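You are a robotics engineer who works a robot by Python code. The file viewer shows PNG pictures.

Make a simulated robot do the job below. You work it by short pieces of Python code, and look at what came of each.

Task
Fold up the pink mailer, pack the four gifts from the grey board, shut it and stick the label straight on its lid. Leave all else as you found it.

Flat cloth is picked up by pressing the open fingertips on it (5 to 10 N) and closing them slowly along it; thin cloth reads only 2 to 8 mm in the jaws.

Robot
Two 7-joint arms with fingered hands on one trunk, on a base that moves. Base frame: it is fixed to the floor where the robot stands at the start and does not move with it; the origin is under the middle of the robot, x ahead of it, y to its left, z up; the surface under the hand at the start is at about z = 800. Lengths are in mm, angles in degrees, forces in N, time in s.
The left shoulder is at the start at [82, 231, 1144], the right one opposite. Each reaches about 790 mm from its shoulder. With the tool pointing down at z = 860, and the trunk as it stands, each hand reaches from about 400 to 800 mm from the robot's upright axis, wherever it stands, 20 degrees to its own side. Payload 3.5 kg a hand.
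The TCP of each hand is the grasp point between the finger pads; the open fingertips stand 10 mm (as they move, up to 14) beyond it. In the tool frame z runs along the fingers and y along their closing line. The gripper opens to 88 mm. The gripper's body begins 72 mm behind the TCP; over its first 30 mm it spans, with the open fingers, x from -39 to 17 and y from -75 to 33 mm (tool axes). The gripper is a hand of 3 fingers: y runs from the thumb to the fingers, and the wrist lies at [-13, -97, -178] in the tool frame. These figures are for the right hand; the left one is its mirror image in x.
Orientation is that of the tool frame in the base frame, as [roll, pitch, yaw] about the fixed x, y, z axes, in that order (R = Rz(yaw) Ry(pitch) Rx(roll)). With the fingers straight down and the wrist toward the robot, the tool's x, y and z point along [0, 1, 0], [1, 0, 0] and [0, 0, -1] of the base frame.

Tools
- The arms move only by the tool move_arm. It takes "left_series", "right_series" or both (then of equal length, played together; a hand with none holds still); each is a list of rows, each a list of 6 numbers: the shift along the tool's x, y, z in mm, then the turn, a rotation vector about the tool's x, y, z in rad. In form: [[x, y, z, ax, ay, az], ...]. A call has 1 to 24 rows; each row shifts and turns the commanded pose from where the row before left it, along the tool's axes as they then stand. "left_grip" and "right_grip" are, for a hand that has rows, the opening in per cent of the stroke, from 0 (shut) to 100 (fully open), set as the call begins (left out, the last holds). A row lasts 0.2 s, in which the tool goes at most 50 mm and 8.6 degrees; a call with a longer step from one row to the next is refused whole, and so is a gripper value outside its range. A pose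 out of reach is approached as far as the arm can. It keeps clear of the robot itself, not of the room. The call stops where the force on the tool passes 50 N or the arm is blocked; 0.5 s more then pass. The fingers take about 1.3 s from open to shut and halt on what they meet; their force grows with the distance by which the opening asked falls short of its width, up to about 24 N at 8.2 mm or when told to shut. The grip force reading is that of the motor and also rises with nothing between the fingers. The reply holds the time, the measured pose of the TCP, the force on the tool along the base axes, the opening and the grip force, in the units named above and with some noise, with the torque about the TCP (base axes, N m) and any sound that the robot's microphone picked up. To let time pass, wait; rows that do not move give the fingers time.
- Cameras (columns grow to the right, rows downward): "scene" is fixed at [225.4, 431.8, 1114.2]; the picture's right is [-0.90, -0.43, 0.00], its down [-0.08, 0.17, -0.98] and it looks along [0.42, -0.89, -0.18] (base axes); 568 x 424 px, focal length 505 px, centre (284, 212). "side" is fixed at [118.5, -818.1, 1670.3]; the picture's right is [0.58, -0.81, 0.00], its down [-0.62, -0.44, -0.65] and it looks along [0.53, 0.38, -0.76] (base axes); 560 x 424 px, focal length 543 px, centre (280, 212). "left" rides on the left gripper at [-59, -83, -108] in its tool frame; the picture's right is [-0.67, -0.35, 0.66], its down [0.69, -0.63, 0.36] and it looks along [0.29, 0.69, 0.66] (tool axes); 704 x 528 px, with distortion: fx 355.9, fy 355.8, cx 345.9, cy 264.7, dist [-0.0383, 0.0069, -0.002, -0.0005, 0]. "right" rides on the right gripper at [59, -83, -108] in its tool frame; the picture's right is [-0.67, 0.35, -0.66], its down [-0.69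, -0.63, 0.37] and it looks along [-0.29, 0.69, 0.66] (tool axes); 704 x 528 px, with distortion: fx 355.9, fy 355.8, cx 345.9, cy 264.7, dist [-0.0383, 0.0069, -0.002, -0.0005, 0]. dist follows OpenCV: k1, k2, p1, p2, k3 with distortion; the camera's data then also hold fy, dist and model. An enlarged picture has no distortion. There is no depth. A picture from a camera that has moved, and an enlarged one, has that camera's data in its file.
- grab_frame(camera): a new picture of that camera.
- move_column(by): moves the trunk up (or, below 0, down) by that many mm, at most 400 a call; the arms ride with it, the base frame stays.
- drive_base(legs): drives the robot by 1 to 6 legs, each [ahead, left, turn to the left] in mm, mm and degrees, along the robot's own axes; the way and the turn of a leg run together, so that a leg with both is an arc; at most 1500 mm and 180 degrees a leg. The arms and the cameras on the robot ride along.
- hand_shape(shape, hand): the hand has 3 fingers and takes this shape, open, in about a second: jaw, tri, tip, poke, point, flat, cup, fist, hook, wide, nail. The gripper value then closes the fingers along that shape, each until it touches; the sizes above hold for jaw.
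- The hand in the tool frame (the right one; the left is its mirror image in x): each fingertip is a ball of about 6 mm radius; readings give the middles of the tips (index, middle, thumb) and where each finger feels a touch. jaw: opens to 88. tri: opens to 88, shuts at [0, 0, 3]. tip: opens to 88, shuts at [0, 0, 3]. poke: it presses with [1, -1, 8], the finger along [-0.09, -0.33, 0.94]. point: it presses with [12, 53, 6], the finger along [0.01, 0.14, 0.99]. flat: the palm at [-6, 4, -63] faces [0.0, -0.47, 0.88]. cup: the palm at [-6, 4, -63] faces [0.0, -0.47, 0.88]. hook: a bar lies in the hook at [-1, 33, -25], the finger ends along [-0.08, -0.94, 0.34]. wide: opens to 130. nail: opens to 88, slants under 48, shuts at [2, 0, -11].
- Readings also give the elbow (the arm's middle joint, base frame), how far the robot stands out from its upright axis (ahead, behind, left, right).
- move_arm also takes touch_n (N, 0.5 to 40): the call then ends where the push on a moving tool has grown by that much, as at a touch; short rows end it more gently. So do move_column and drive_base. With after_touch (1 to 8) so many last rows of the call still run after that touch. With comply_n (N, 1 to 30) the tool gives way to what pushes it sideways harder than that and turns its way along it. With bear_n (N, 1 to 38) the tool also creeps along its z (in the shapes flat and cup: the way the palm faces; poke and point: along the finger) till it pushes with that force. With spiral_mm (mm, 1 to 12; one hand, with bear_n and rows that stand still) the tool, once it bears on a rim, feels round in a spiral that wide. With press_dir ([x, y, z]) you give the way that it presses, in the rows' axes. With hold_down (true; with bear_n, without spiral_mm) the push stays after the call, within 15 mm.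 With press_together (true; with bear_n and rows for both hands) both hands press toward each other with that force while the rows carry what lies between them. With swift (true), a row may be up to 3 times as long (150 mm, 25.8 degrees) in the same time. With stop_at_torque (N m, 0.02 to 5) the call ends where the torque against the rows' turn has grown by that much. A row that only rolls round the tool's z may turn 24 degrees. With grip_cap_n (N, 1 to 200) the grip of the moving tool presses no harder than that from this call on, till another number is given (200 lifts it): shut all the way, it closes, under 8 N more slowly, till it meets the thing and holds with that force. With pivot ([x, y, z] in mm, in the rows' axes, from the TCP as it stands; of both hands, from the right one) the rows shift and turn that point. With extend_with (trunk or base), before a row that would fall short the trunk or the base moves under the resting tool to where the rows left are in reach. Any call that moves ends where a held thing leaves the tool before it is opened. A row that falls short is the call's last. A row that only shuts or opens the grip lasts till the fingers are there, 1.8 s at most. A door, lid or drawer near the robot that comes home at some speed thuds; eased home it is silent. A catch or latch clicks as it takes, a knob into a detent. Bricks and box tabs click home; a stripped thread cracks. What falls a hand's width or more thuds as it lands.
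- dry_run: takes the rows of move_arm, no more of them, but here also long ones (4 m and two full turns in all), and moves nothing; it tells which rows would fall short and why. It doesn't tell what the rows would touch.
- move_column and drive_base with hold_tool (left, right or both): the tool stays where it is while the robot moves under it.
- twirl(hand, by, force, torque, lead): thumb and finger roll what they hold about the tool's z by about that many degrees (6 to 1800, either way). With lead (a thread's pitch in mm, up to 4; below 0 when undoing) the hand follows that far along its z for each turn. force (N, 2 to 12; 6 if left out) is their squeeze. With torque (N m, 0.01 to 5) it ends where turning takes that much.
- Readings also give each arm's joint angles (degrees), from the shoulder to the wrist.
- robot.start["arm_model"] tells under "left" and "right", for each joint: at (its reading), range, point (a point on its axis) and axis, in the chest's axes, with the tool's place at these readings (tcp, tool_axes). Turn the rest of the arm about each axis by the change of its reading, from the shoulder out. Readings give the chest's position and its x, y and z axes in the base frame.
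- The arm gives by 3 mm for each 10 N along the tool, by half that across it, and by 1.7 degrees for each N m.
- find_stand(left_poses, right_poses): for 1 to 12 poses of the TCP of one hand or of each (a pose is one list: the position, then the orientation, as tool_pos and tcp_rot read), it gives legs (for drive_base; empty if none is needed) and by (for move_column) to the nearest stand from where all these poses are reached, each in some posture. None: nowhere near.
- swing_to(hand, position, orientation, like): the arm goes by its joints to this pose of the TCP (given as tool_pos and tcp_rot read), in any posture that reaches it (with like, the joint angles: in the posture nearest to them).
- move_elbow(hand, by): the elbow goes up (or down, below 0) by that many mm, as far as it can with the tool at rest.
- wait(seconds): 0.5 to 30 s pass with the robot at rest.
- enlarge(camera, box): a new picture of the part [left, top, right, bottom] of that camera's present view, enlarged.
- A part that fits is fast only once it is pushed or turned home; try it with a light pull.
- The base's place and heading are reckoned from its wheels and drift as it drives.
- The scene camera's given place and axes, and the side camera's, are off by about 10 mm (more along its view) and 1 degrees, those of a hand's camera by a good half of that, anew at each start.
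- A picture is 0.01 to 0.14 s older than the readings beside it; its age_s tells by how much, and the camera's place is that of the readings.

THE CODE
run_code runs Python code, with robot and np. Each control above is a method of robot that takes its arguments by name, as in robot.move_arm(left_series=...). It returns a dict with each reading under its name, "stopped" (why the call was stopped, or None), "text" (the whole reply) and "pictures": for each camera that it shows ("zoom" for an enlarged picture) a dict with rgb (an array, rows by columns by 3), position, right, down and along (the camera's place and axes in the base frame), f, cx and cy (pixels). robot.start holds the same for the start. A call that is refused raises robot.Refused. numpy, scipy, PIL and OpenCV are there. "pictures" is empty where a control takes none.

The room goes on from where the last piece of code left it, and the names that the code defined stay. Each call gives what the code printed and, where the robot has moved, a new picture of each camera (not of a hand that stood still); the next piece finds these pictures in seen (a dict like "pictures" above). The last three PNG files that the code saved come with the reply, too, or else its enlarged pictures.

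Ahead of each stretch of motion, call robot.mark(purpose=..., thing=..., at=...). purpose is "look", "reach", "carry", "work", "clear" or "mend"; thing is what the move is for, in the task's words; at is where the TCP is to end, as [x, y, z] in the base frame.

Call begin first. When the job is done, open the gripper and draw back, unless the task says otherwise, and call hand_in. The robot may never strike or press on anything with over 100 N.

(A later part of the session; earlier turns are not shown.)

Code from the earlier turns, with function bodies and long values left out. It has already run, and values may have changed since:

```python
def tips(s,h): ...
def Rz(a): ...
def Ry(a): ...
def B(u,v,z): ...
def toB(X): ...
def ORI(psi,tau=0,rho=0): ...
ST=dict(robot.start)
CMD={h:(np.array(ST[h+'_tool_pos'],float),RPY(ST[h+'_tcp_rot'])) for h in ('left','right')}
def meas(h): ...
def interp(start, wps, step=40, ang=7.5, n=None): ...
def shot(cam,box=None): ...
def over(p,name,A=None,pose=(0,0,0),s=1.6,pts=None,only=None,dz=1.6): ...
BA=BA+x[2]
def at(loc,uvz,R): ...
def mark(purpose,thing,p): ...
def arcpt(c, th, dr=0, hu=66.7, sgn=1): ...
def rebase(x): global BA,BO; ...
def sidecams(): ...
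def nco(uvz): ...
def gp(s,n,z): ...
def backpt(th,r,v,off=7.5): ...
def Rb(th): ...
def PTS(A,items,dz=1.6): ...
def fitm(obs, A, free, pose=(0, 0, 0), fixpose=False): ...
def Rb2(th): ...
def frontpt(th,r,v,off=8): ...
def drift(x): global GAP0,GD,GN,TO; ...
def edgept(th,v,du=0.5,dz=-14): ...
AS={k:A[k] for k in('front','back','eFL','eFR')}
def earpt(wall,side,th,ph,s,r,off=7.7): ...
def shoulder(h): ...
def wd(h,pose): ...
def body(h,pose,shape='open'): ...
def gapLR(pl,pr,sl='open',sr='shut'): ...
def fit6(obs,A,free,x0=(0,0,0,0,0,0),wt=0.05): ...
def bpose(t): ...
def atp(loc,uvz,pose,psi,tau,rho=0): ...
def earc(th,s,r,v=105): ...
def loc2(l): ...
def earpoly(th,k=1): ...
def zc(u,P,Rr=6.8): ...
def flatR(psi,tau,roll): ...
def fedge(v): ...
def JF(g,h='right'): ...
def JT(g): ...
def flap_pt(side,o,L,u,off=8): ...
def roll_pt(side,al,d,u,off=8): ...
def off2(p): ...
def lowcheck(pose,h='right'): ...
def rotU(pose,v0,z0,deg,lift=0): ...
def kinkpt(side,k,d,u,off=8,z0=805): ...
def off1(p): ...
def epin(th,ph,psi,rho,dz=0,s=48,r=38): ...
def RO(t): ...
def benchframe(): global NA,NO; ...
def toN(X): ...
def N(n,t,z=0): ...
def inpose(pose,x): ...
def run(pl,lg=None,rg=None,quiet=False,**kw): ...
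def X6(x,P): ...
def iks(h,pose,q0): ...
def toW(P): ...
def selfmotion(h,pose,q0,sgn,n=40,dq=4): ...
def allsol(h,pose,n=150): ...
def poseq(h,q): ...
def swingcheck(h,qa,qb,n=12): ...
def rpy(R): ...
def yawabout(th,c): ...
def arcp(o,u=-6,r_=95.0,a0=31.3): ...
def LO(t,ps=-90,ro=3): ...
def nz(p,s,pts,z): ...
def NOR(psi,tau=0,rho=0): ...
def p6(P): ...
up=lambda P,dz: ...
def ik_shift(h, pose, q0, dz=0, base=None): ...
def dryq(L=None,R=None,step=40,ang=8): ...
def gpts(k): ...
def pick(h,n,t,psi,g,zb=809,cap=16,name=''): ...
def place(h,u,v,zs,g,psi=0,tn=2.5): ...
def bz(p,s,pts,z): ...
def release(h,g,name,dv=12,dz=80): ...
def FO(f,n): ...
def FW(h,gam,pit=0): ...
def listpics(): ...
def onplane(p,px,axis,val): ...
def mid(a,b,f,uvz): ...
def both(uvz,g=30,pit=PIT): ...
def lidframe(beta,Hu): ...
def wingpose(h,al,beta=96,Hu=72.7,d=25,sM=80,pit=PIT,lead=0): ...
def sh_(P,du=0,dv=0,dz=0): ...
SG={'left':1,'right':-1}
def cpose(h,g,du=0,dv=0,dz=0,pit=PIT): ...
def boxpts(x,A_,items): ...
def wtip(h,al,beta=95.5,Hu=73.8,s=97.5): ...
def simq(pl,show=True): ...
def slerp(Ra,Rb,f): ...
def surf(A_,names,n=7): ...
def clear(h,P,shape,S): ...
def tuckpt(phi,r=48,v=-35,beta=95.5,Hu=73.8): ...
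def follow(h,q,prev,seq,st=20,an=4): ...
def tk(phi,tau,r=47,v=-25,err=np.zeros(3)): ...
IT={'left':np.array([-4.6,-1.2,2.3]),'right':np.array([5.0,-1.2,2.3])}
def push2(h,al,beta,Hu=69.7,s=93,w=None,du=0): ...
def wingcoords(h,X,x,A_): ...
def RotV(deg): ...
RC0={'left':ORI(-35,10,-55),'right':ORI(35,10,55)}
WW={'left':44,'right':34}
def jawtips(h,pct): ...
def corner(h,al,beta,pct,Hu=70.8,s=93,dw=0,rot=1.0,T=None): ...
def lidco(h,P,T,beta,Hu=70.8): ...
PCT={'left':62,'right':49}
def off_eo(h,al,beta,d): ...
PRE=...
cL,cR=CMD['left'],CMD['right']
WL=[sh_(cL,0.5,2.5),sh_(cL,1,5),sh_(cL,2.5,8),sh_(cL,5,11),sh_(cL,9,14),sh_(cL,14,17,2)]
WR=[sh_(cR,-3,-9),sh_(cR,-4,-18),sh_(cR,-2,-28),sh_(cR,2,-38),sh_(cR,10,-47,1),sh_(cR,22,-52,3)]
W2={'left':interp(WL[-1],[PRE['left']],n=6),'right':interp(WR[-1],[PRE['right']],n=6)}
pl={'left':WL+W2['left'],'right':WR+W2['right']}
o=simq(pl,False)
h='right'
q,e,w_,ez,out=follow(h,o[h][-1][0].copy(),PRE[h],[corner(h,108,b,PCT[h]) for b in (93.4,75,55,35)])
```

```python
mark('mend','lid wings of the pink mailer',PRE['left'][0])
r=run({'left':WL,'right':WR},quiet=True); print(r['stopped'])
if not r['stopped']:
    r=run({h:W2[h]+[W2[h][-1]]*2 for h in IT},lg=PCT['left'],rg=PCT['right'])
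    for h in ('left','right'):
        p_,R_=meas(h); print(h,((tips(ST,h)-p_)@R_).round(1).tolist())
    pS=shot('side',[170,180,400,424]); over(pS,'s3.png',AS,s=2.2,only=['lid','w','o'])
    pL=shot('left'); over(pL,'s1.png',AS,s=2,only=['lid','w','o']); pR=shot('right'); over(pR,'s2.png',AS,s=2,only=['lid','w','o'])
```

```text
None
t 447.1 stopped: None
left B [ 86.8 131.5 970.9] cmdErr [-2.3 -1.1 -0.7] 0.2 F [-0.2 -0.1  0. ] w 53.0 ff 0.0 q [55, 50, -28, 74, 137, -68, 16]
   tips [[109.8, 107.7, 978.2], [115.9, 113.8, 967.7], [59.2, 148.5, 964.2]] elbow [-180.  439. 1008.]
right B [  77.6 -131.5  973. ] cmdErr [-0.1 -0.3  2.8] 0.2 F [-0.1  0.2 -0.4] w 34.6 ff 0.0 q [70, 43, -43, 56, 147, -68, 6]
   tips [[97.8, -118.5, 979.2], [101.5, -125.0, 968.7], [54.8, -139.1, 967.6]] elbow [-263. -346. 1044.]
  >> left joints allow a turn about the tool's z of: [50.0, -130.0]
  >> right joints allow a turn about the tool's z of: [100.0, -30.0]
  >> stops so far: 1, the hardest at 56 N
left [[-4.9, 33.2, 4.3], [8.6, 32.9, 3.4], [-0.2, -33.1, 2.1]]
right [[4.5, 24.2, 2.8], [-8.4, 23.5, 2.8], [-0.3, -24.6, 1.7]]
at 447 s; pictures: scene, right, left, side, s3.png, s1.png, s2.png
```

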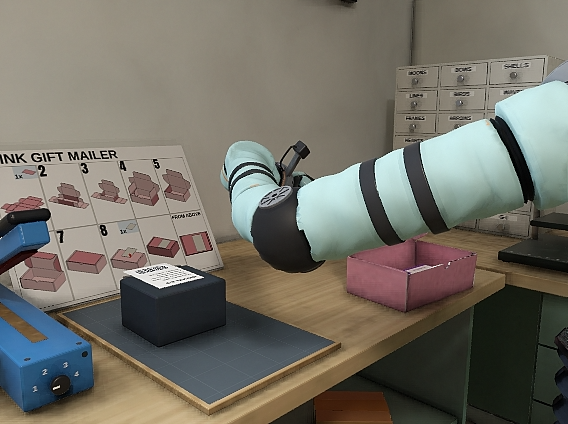

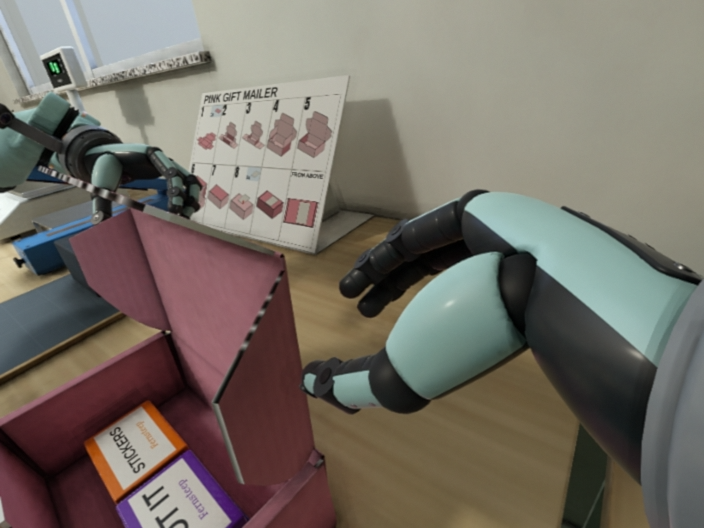

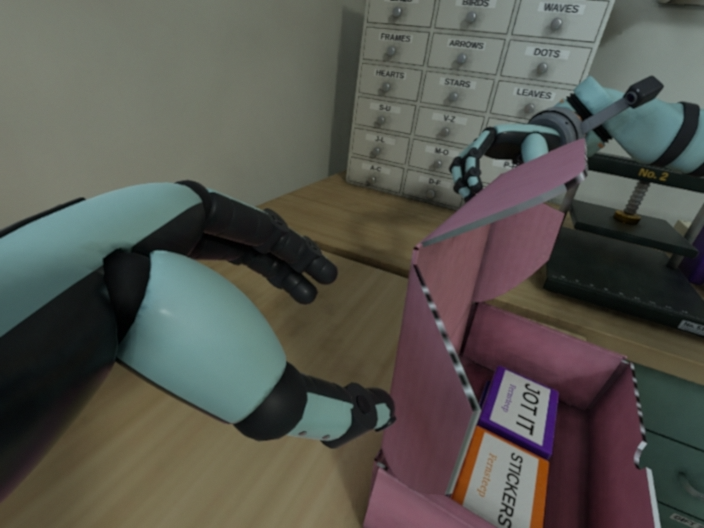

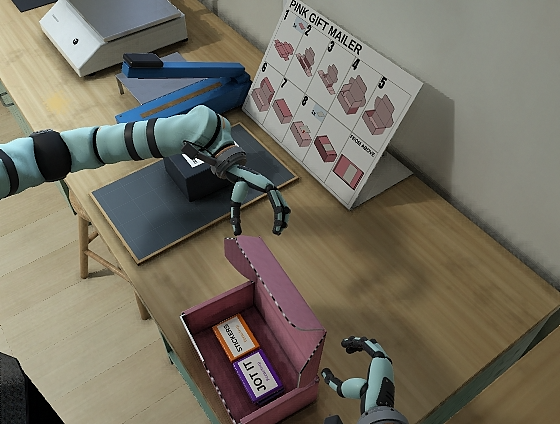

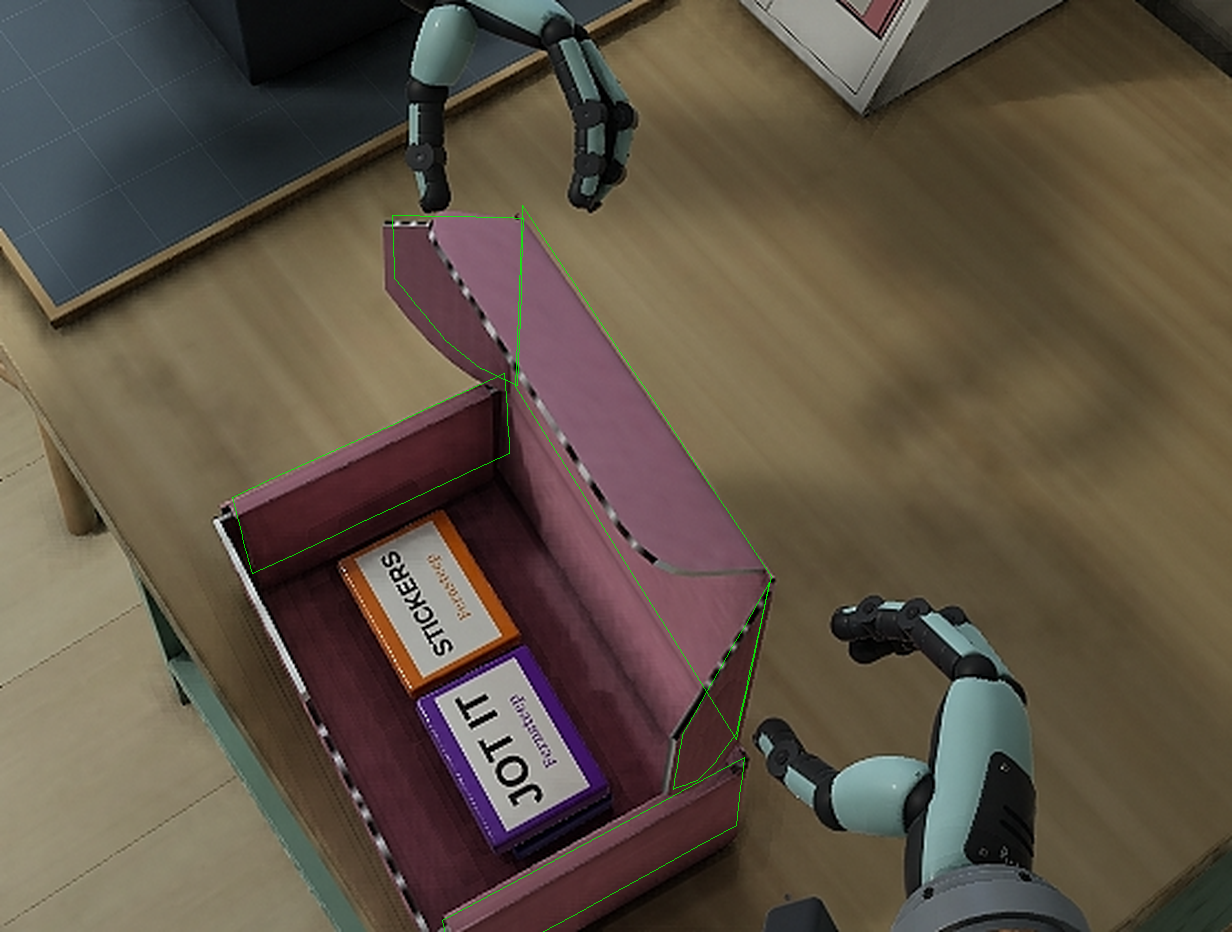

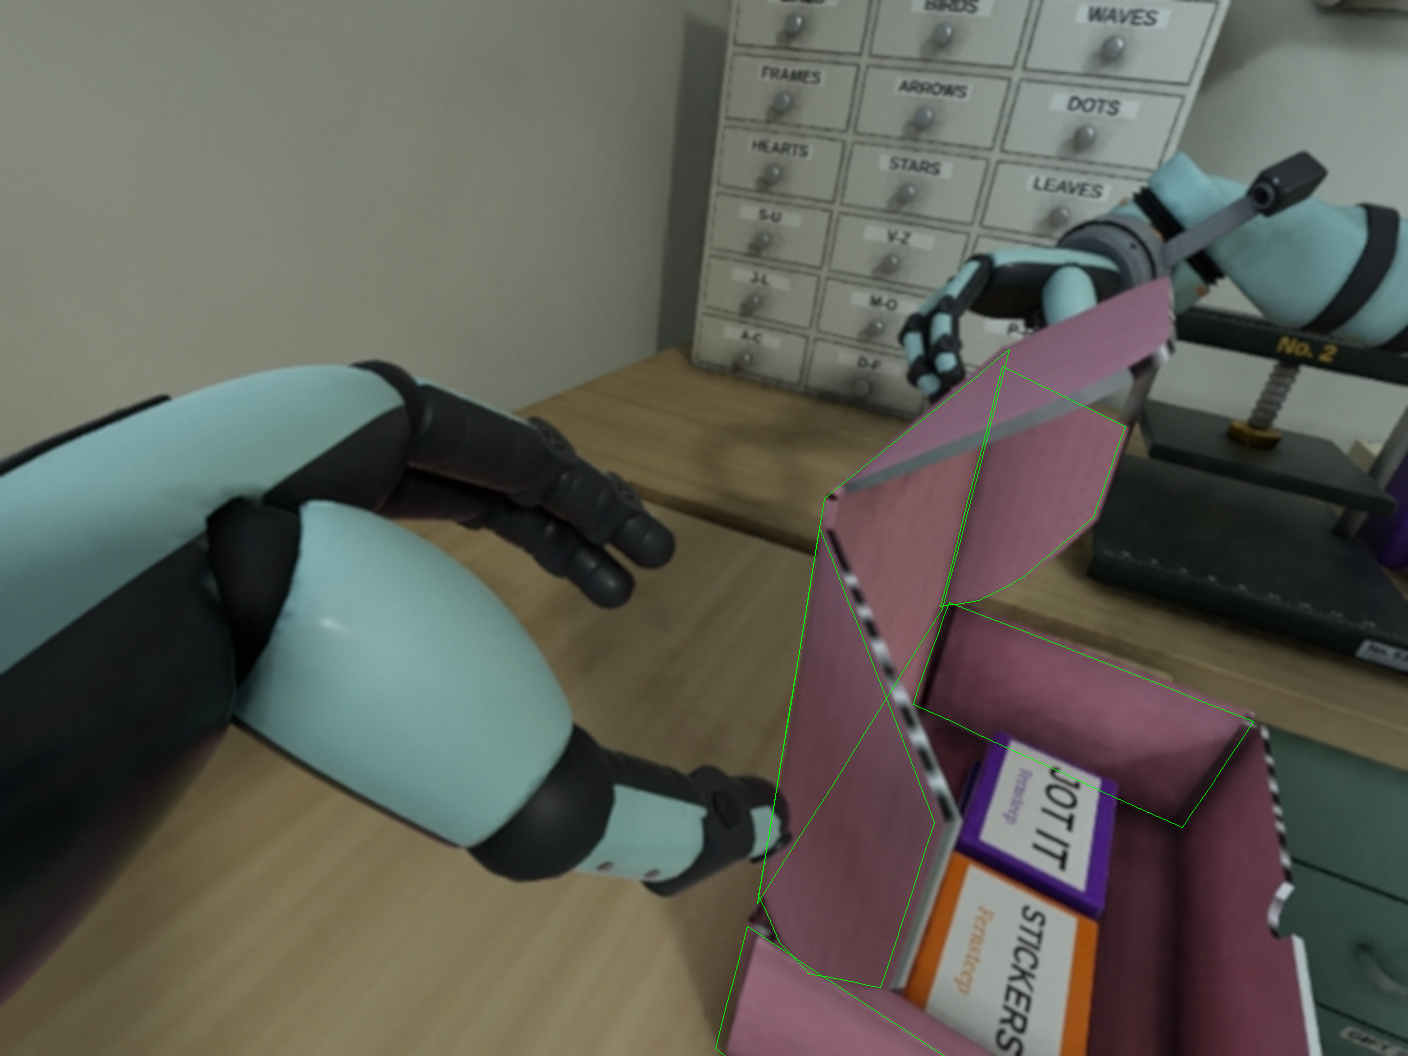

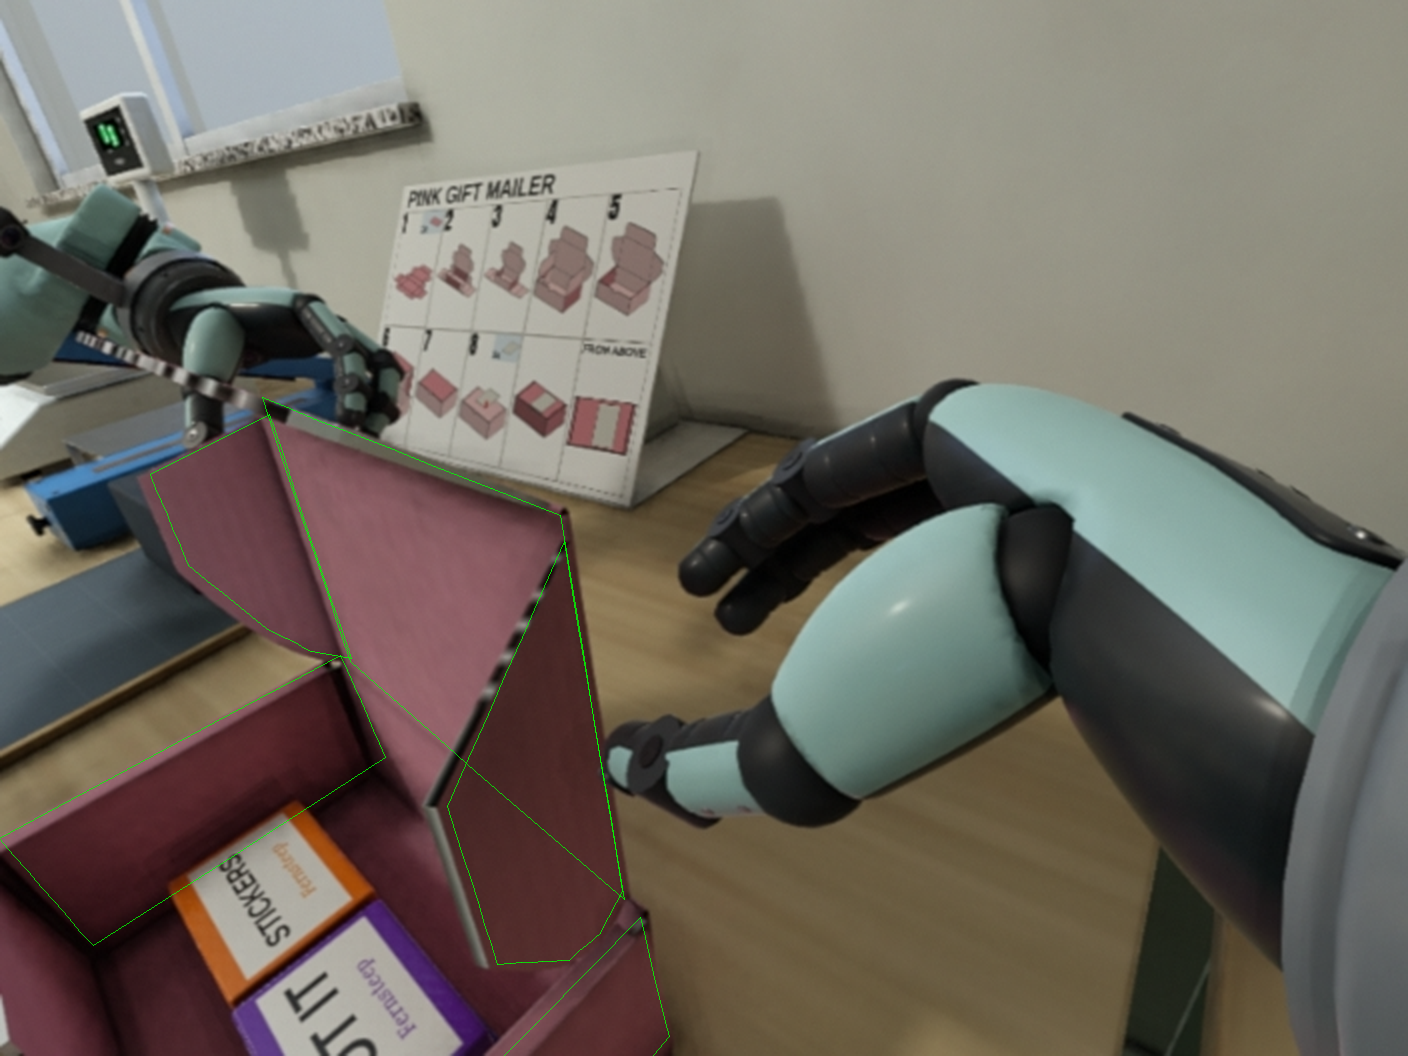

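```python
obs=[(pL,2,[(('lid',265,98,0),(833,496)),(('wL',236.7,157,0),(952,820)),(('wL',192.6,157,0),(897,986)),(('wR',236.7,-157),(1128,425)),(('wR',192.6,-157),(1096,518)),(('lid',137,-98),(945,603)),(('oL',68,177.3,-1),(752,935))]),
     (pR,2,[(('lid',265,-98,0),(565,513)),(('wR',236.7,-157,0),(431,806)),(('wR',192.6,-157,0),(483,964)),(('wL',236.7,157),(138,475)),(('wL',192.6,157),(178,570)),(('lid',137,98),(340,657)),(('oR',68,-177.3,-1),(648,925))]),
     (pS,2.2,[(('oL',-68,177.3,-1),(221,508)),(('wL',236.7,157,0),(385,223)),(('wL',192.6,157),(386,289)),(('wR',236.7,-157,0),(673,738)),(('wR',192.6,-157,0),(667,792)),(('lid',265,-98,0),(773,579)),(('lid',265,98,0),(519,215)),(('oR',68,-177.3,-1),(745,768))])]
x,A2=fit6(obs,AS,['back','lid','wL','wR'],wt=0.5)
for h in IT: print(h,wingcoords(h,toB(tips(ST,h)),x,A2).round(1).tolist())
```

```text
pose [-0.26, -2.25, 0.7, 0.03, -1.97, -0.99] {'back': 85.8, 'lid': -0.9, 'wL': 45.5, 'wR': 65.6} res [0.9, 1.8, 1.1, 2.4, 2.0, 0.4, 1.8, 0.3, 0.4, 0.7, 1.0, 0.2, 2.3, 1.1, 1.7, 1.6, 1.7, 1.4, 1.3, 0.7, 3.0, 1.2]
left [[108.5, -18.3, 33.0], [98.4, -18.9, 42.0], [91.8, 45.9, 28.0]]
right [[108.9, -11.5, 26.4], [98.6, -12.6, 34.2], [94.9, 35.5, 27.1]]
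at 447 s; pictures: none, as the robot has not moved
```

```python
rebase([-1.5,-2.25,0.7]); AS.update({'wL':45.5,'wR':65.6,'lid':0.3,'back':86.6})
TT={h:((tips(ST,h)-meas(h)[0])@meas(h)[1]) for h in IT}; ERR={h:meas(h)[0]-CMD[h][0] for h in IT}
WW={'left':43,'right':34}; ALF={'left':103,'right':110}
def cp(h,al,b,s=94,Hu=70.5,d=0):
    dw=6*np.radians(ALF[h]-min(al,ALF[h]))
    P=sh_(corner(h,al,b,0,Hu=Hu,s=s,dw=dw,T=TT[h]),*off_eo(h,al,b,d)); return (P[0]-0.7*ERR[h],P[1])
for h in IT: print(h,lidco(h,corner(h,ALF[h],93.1,0,Hu=70.5,s=94,T=TT[h]),TT[h],93.1,70.5))
fr=[0,0.14,0.3,0.46,0.62,0.78,0.9,1.0]
pl={}
for h,a0,pw in (('left',45.5,1.0),('right',65.6,0.85)):
    pl[h]=[cp(h,a0,93.1,d=8)]+[cp(h,a0+(ALF[h]-a0)*f**pw,93.1) for f in fr]+[cp(h,ALF[h],b,s) for b,s in ((92,92.5),(90,91),(87,89.5),(83,88))]
r=run({h:list(v) for h,v in pl.items()},dry=True)
if 'every row' in r['text']:
    mark('work','lid and wings of the pink mailer',pl['left'][-1][0])
    r=run({h:v+[v[-1]]*2 for h,v in pl.items()})
    A={**AS,'wL':103,'wR':110,'lid':10.4}
    pS=shot('side',[170,180,400,424]); over(pS,'s3.png',A,s=2.2,only=['lid','w','o'])
    pL=shot('left'); over(pL,'s1.png',A,s=2,only=['lid','w','o']); pR=shot('right'); over(pR,'s2.png',A,s=2,only=['lid','w','o'])
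```

```text
left [[111.0, 54.2, -5.5], [101.0, 60.2, -12.3], [94.0, 95.7, 43.6]]
right [[108.3, -73.6, -7.9], [98.0, -80.2, -12.2], [94.0, -93.5, 34.5]]
13 every row is in reach
left fingertips at the last pose, as now bent (base frame): [[495.0, -527.0, 975.0], [505.0, -526.0, 966.0], [472.0, -470.0, 952.0]]
right fingertips at the last pose, as now bent (base frame): [[441.0, -642.0, 973.0], [444.0, -652.0, 963.0], [397.0, -642.0, 954.0]]
t 450.5 stopped: None
left B [ 42.5  78.6 963.8] cmdErr [-1.3 -0.5 -0.6] 0.2 F [1.6 1.  1.7] w 52.5 ff 0.4 q [49, 50, -29, 92, 120, -51, 16]
   tips [[63.2, 56.0, 975.1], [69.8, 62.3, 964.8], [17.3, 95.4, 950.9]] elbow [-187.  455.  984.]
right B [ 46.6 -86.3 963.5] cmdErr [-0.5 -0.2  2.5] 0.3 F [ 0.9 -1.3  0.6] w 36.2 ff 0.1 q [60, 43, -37, 76, 134, -54, 3]
   tips [[65.4, -73.5, 973.2], [70.9, -80.0, 963.5], [23.8, -92.7, 952.4]] elbow [-292. -352. 1002.]
  >> left_touch: [[-7.5, 29.6, 4.8], -, [-2.3, -29.2, 6.1]]
  >> right_touch: [-, -, [1.4, -21.8, 5.2]]
  >> left joints allow a turn about the tool's z of: [80.0, -140.0]
  >> right joints allow a turn about the tool's z of: [140.0, -50.0]
  >> stops so far: 1, the hardest at 56 N
at 451 s; pictures: scene, right, left, side, s3.png, s1.png, s2.png
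```

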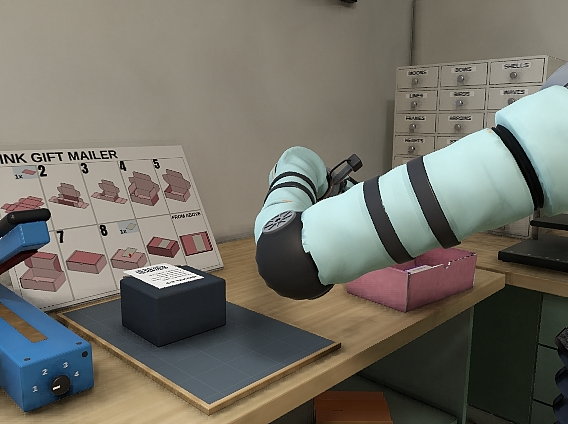

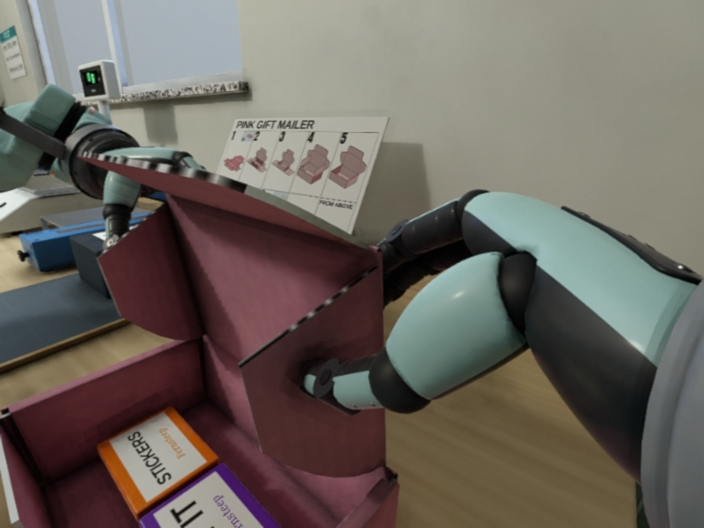

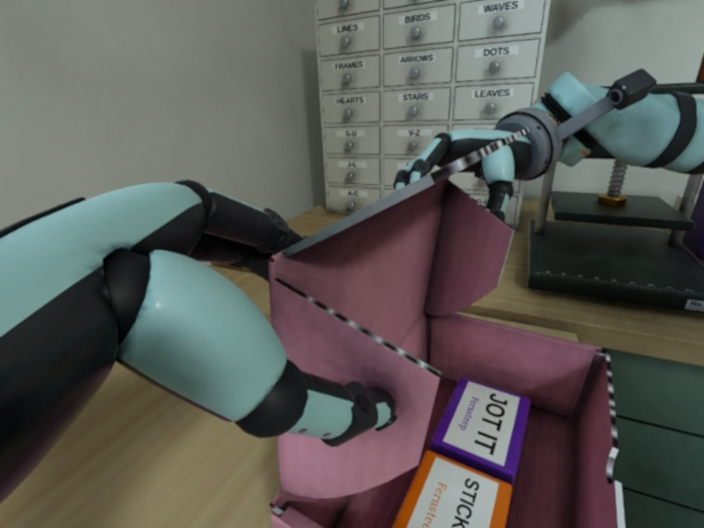

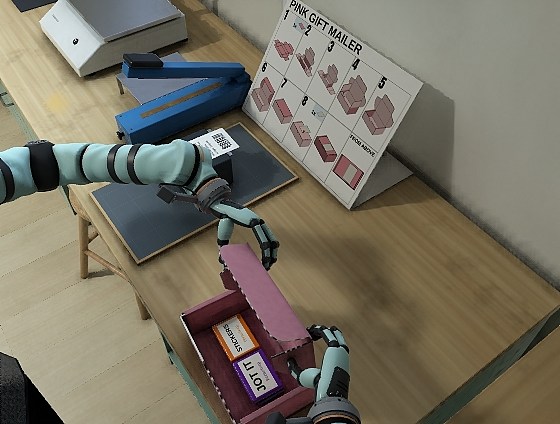

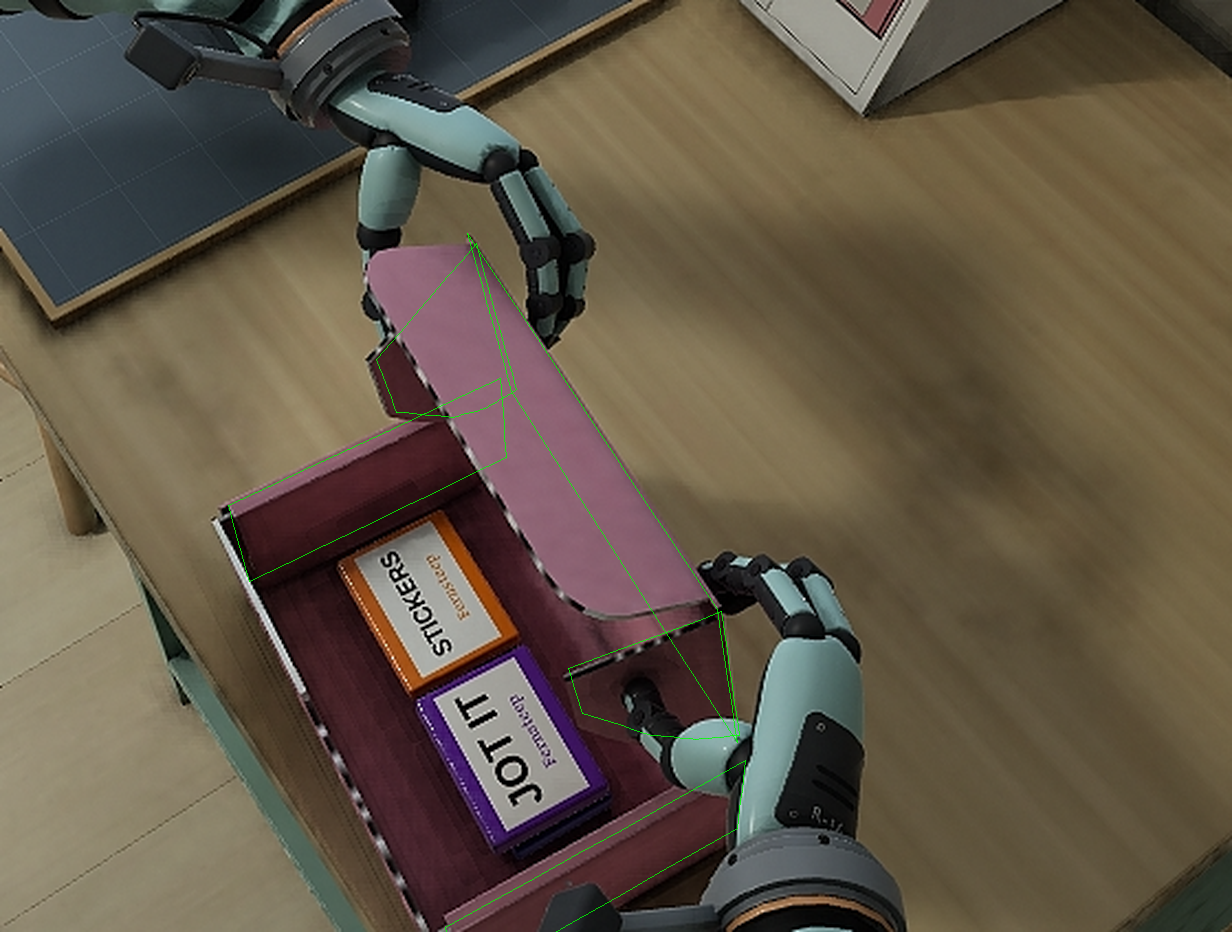

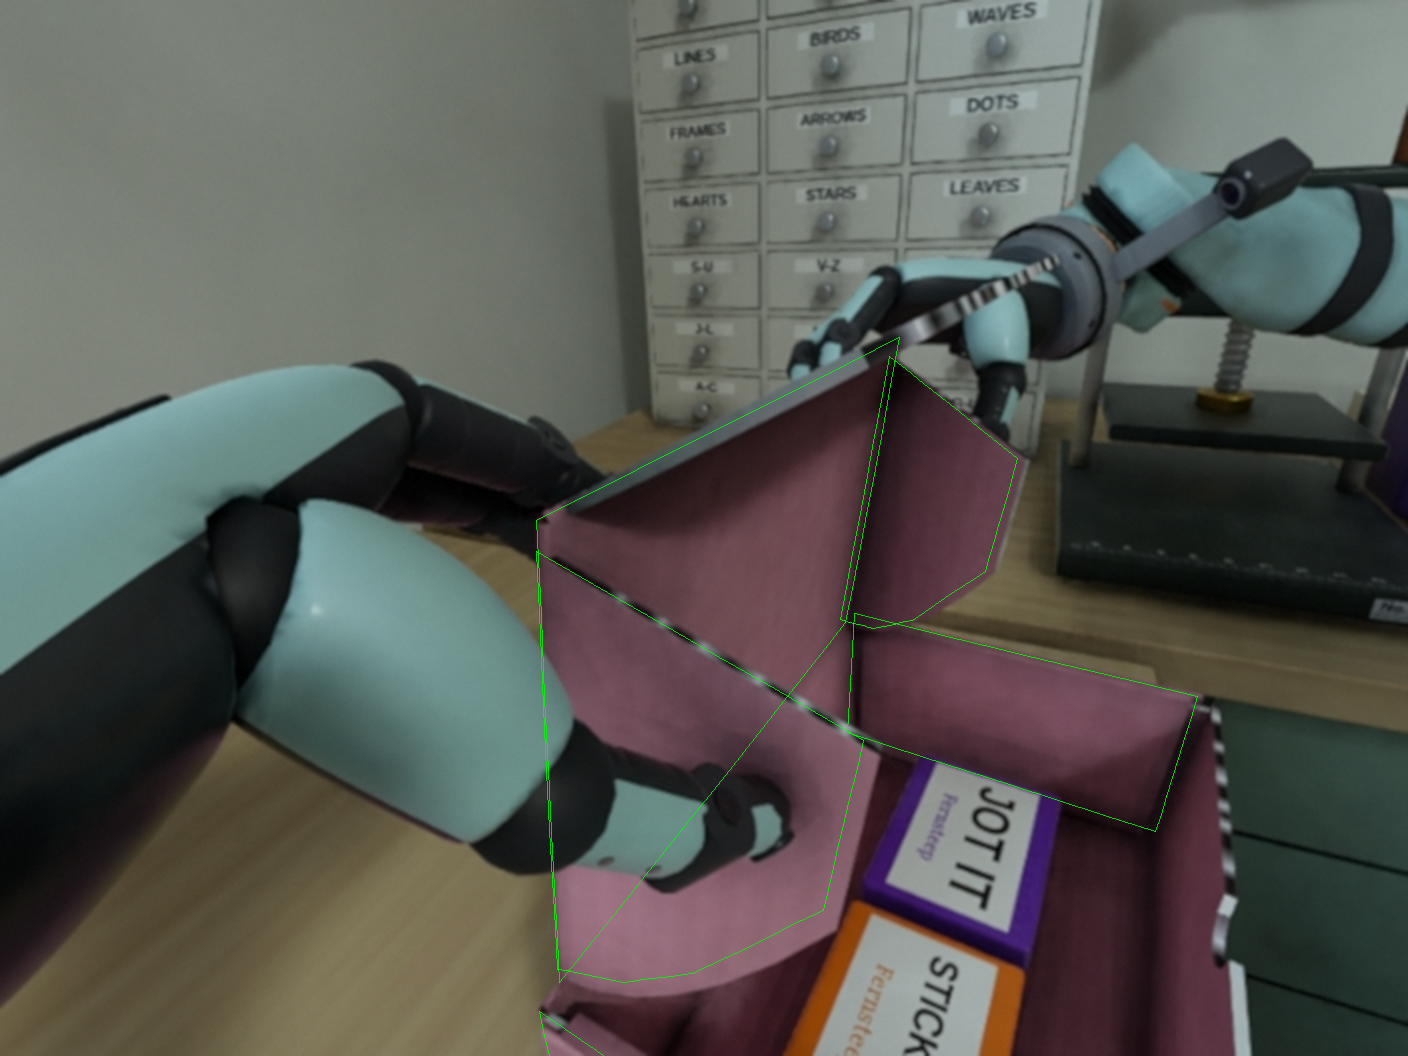

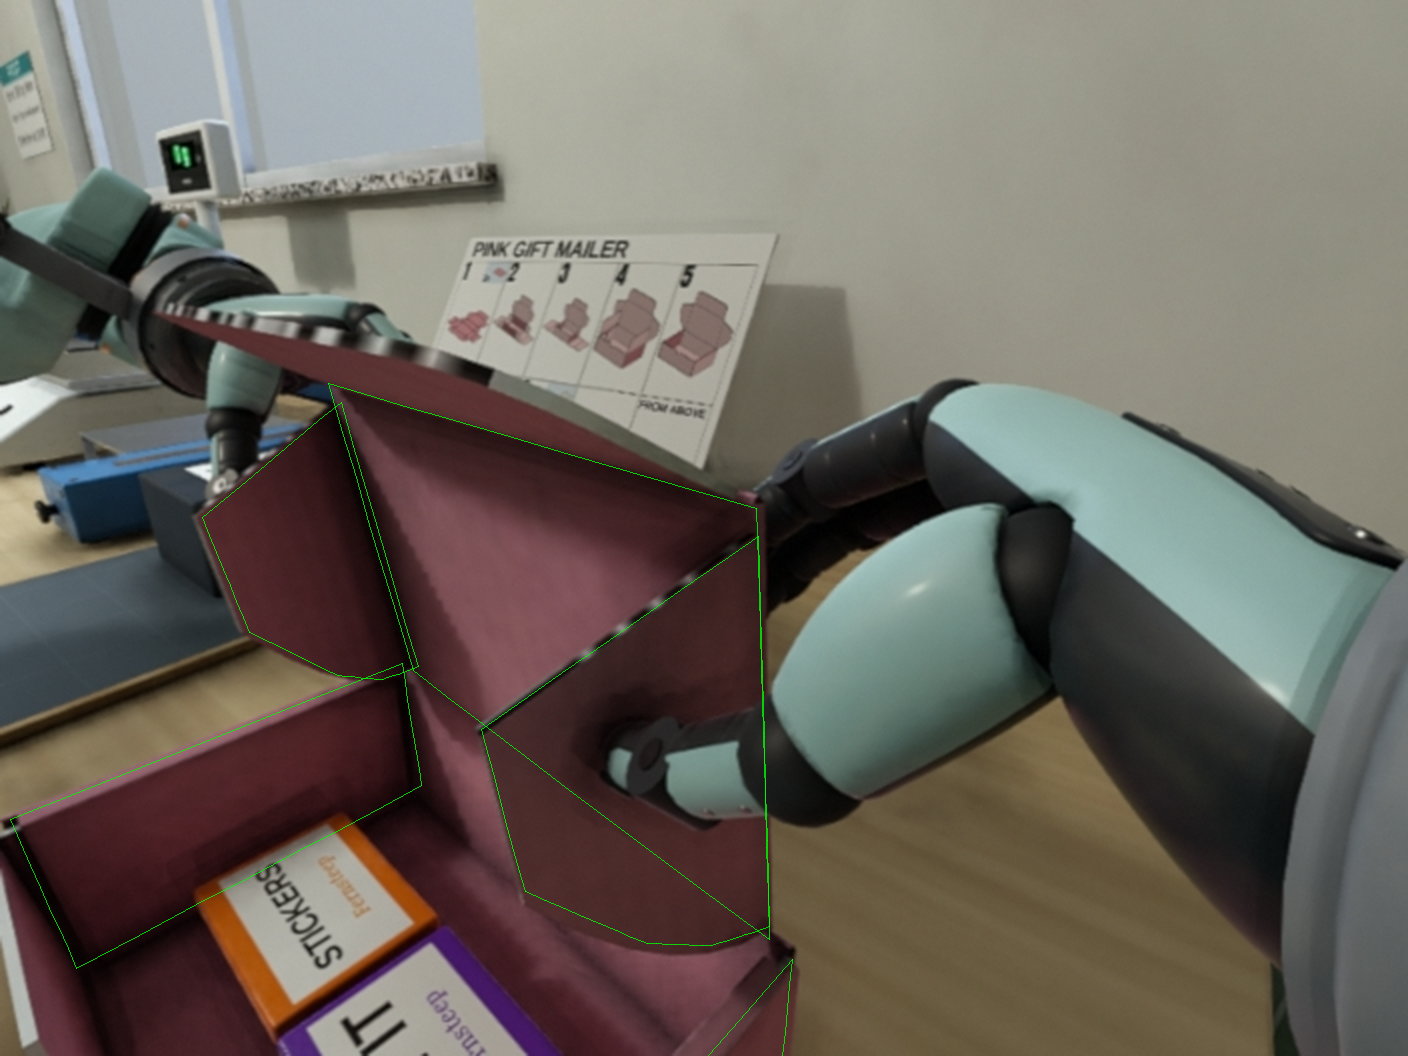

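```python
sq=[(78,87.3,70.3),(72,86.7,70),(66,86.2,69.8),(60,85.8,69.6),(54,85.5,69.4),(48,85.3,69.2),(43,85.1,69),(38,85,69)]
pl={h:[cp(h,ALF[h],b,s,Hu) for b,s,Hu in sq] for h in IT}
for h in IT:
    a_,ra=body(h,pl[h][-1],'open'); print(h,'cam',toB(a_[0]).round(0),'wrist',toB(a_[1]).round(0),'tips',toB(pl[h][-1][0]+TT[h]@pl[h][-1][1].T).round(0).tolist())
o=simq(pl,False); print(o['left'][-1],o['right'][-1]); r=run({h:list(v) for h,v in pl.items()},dry=True)
if 'every row' in r['text']:
    mark('work','lid and wings of the pink mailer',pl['left'][-1][0])
    r=run({h:v+[v[-1]]*2 for h,v in pl.items()})
    A={**AS,'wL':103,'wR':110,'back':88,'lid':54}
    pS=shot('side',[170,180,400,424]); over(pS,'s3.png',A,s=2.2,only=['lid','w','o','tuck'])
    pL=shot('left'); over(pL,'s1.png',A,s=2,only=['lid','w','o','tuck','front']); pR=shot('right'); over(pR,'s2.png',A,s=2,only=['lid','w','o','tuck','front'])
```

```text
left cam [-119.  182.  927.] wrist [-74. 269. 956.] tips [[-6.0, 55.0, 938.0], [6.0, 61.0, 937.0], [-23.0, 97.0, 889.0]]
right cam [-131. -172.  907.] wrist [-100. -269.  915.] tips [[-4.0, -73.0, 936.0], [6.0, -80.0, 933.0], [-19.0, -93.0, 893.0]]
(array([ 25.5,  39. , -19.1, 109.7, 100.7, -34.2, -31.8]), np.float64(0.11311074929692572), array([342.2, 111.5, 893. ])) (array([ 32.4,  26.7, -12.8,  86.8, 136. , -56.9, -54.8]), np.float64(0.027081699345524533), array([ 161. , -629. ,  878.9]))
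8 every row is in reach
left fingertips at the last pose, as now bent (base frame): [[431.0, -494.0, 937.0], [445.0, -494.0, 934.0], [434.0, -452.0, 887.0]]
right fingertips at the last pose, as now bent (base frame): [[379.0, -611.0, 937.0], [386.0, -623.0, 935.0], [357.0, -622.0, 894.0]]
t 453.0 stopped: None
left B [-14.6  78.9 914.7] cmdErr [-1.3 -0.2 -0.5] 0.5 F [-0.3  1.1  1.6] w 53.4 ff 0.1 q [25, 40, -19, 111, 100, -34, -31]
   tips [[-8.2, 55.7, 938.2], [4.2, 61.6, 935.9], [-24.3, 95.6, 887.0]] elbow [-285.  457.  895.]
right B [-10.3 -84.5 917.8] cmdErr [0.4 1.6 2.3] 0.3 F [-0.  -1.8  1.4] w 33.7 ff 0.1 q [32, 27, -13, 89, 134, -56, -53]
   tips [[-4.8, -70.8, 936.9], [7.0, -78.3, 935.0], [-18.8, -90.1, 895.9]] elbow [-384. -302.  878.]
  >> left_touch: [[-7.6, 29.4, 4.8], -, [-1.1, -29.2, 5.9]]
  >> right_touch: [[7.0, 18.9, 5.5], -, [2.1, -20.4, 5.9]]
  >> left joints allow a turn about the tool's z of: [230.0, -10.0]
  >> right joints allow a turn about the tool's z of: [30.0, -200.0]
  >> stops so far: 1, the hardest at 56 N
at 453 s; pictures: scene, right, left, side, s3.png, s1.png, s2.png
```

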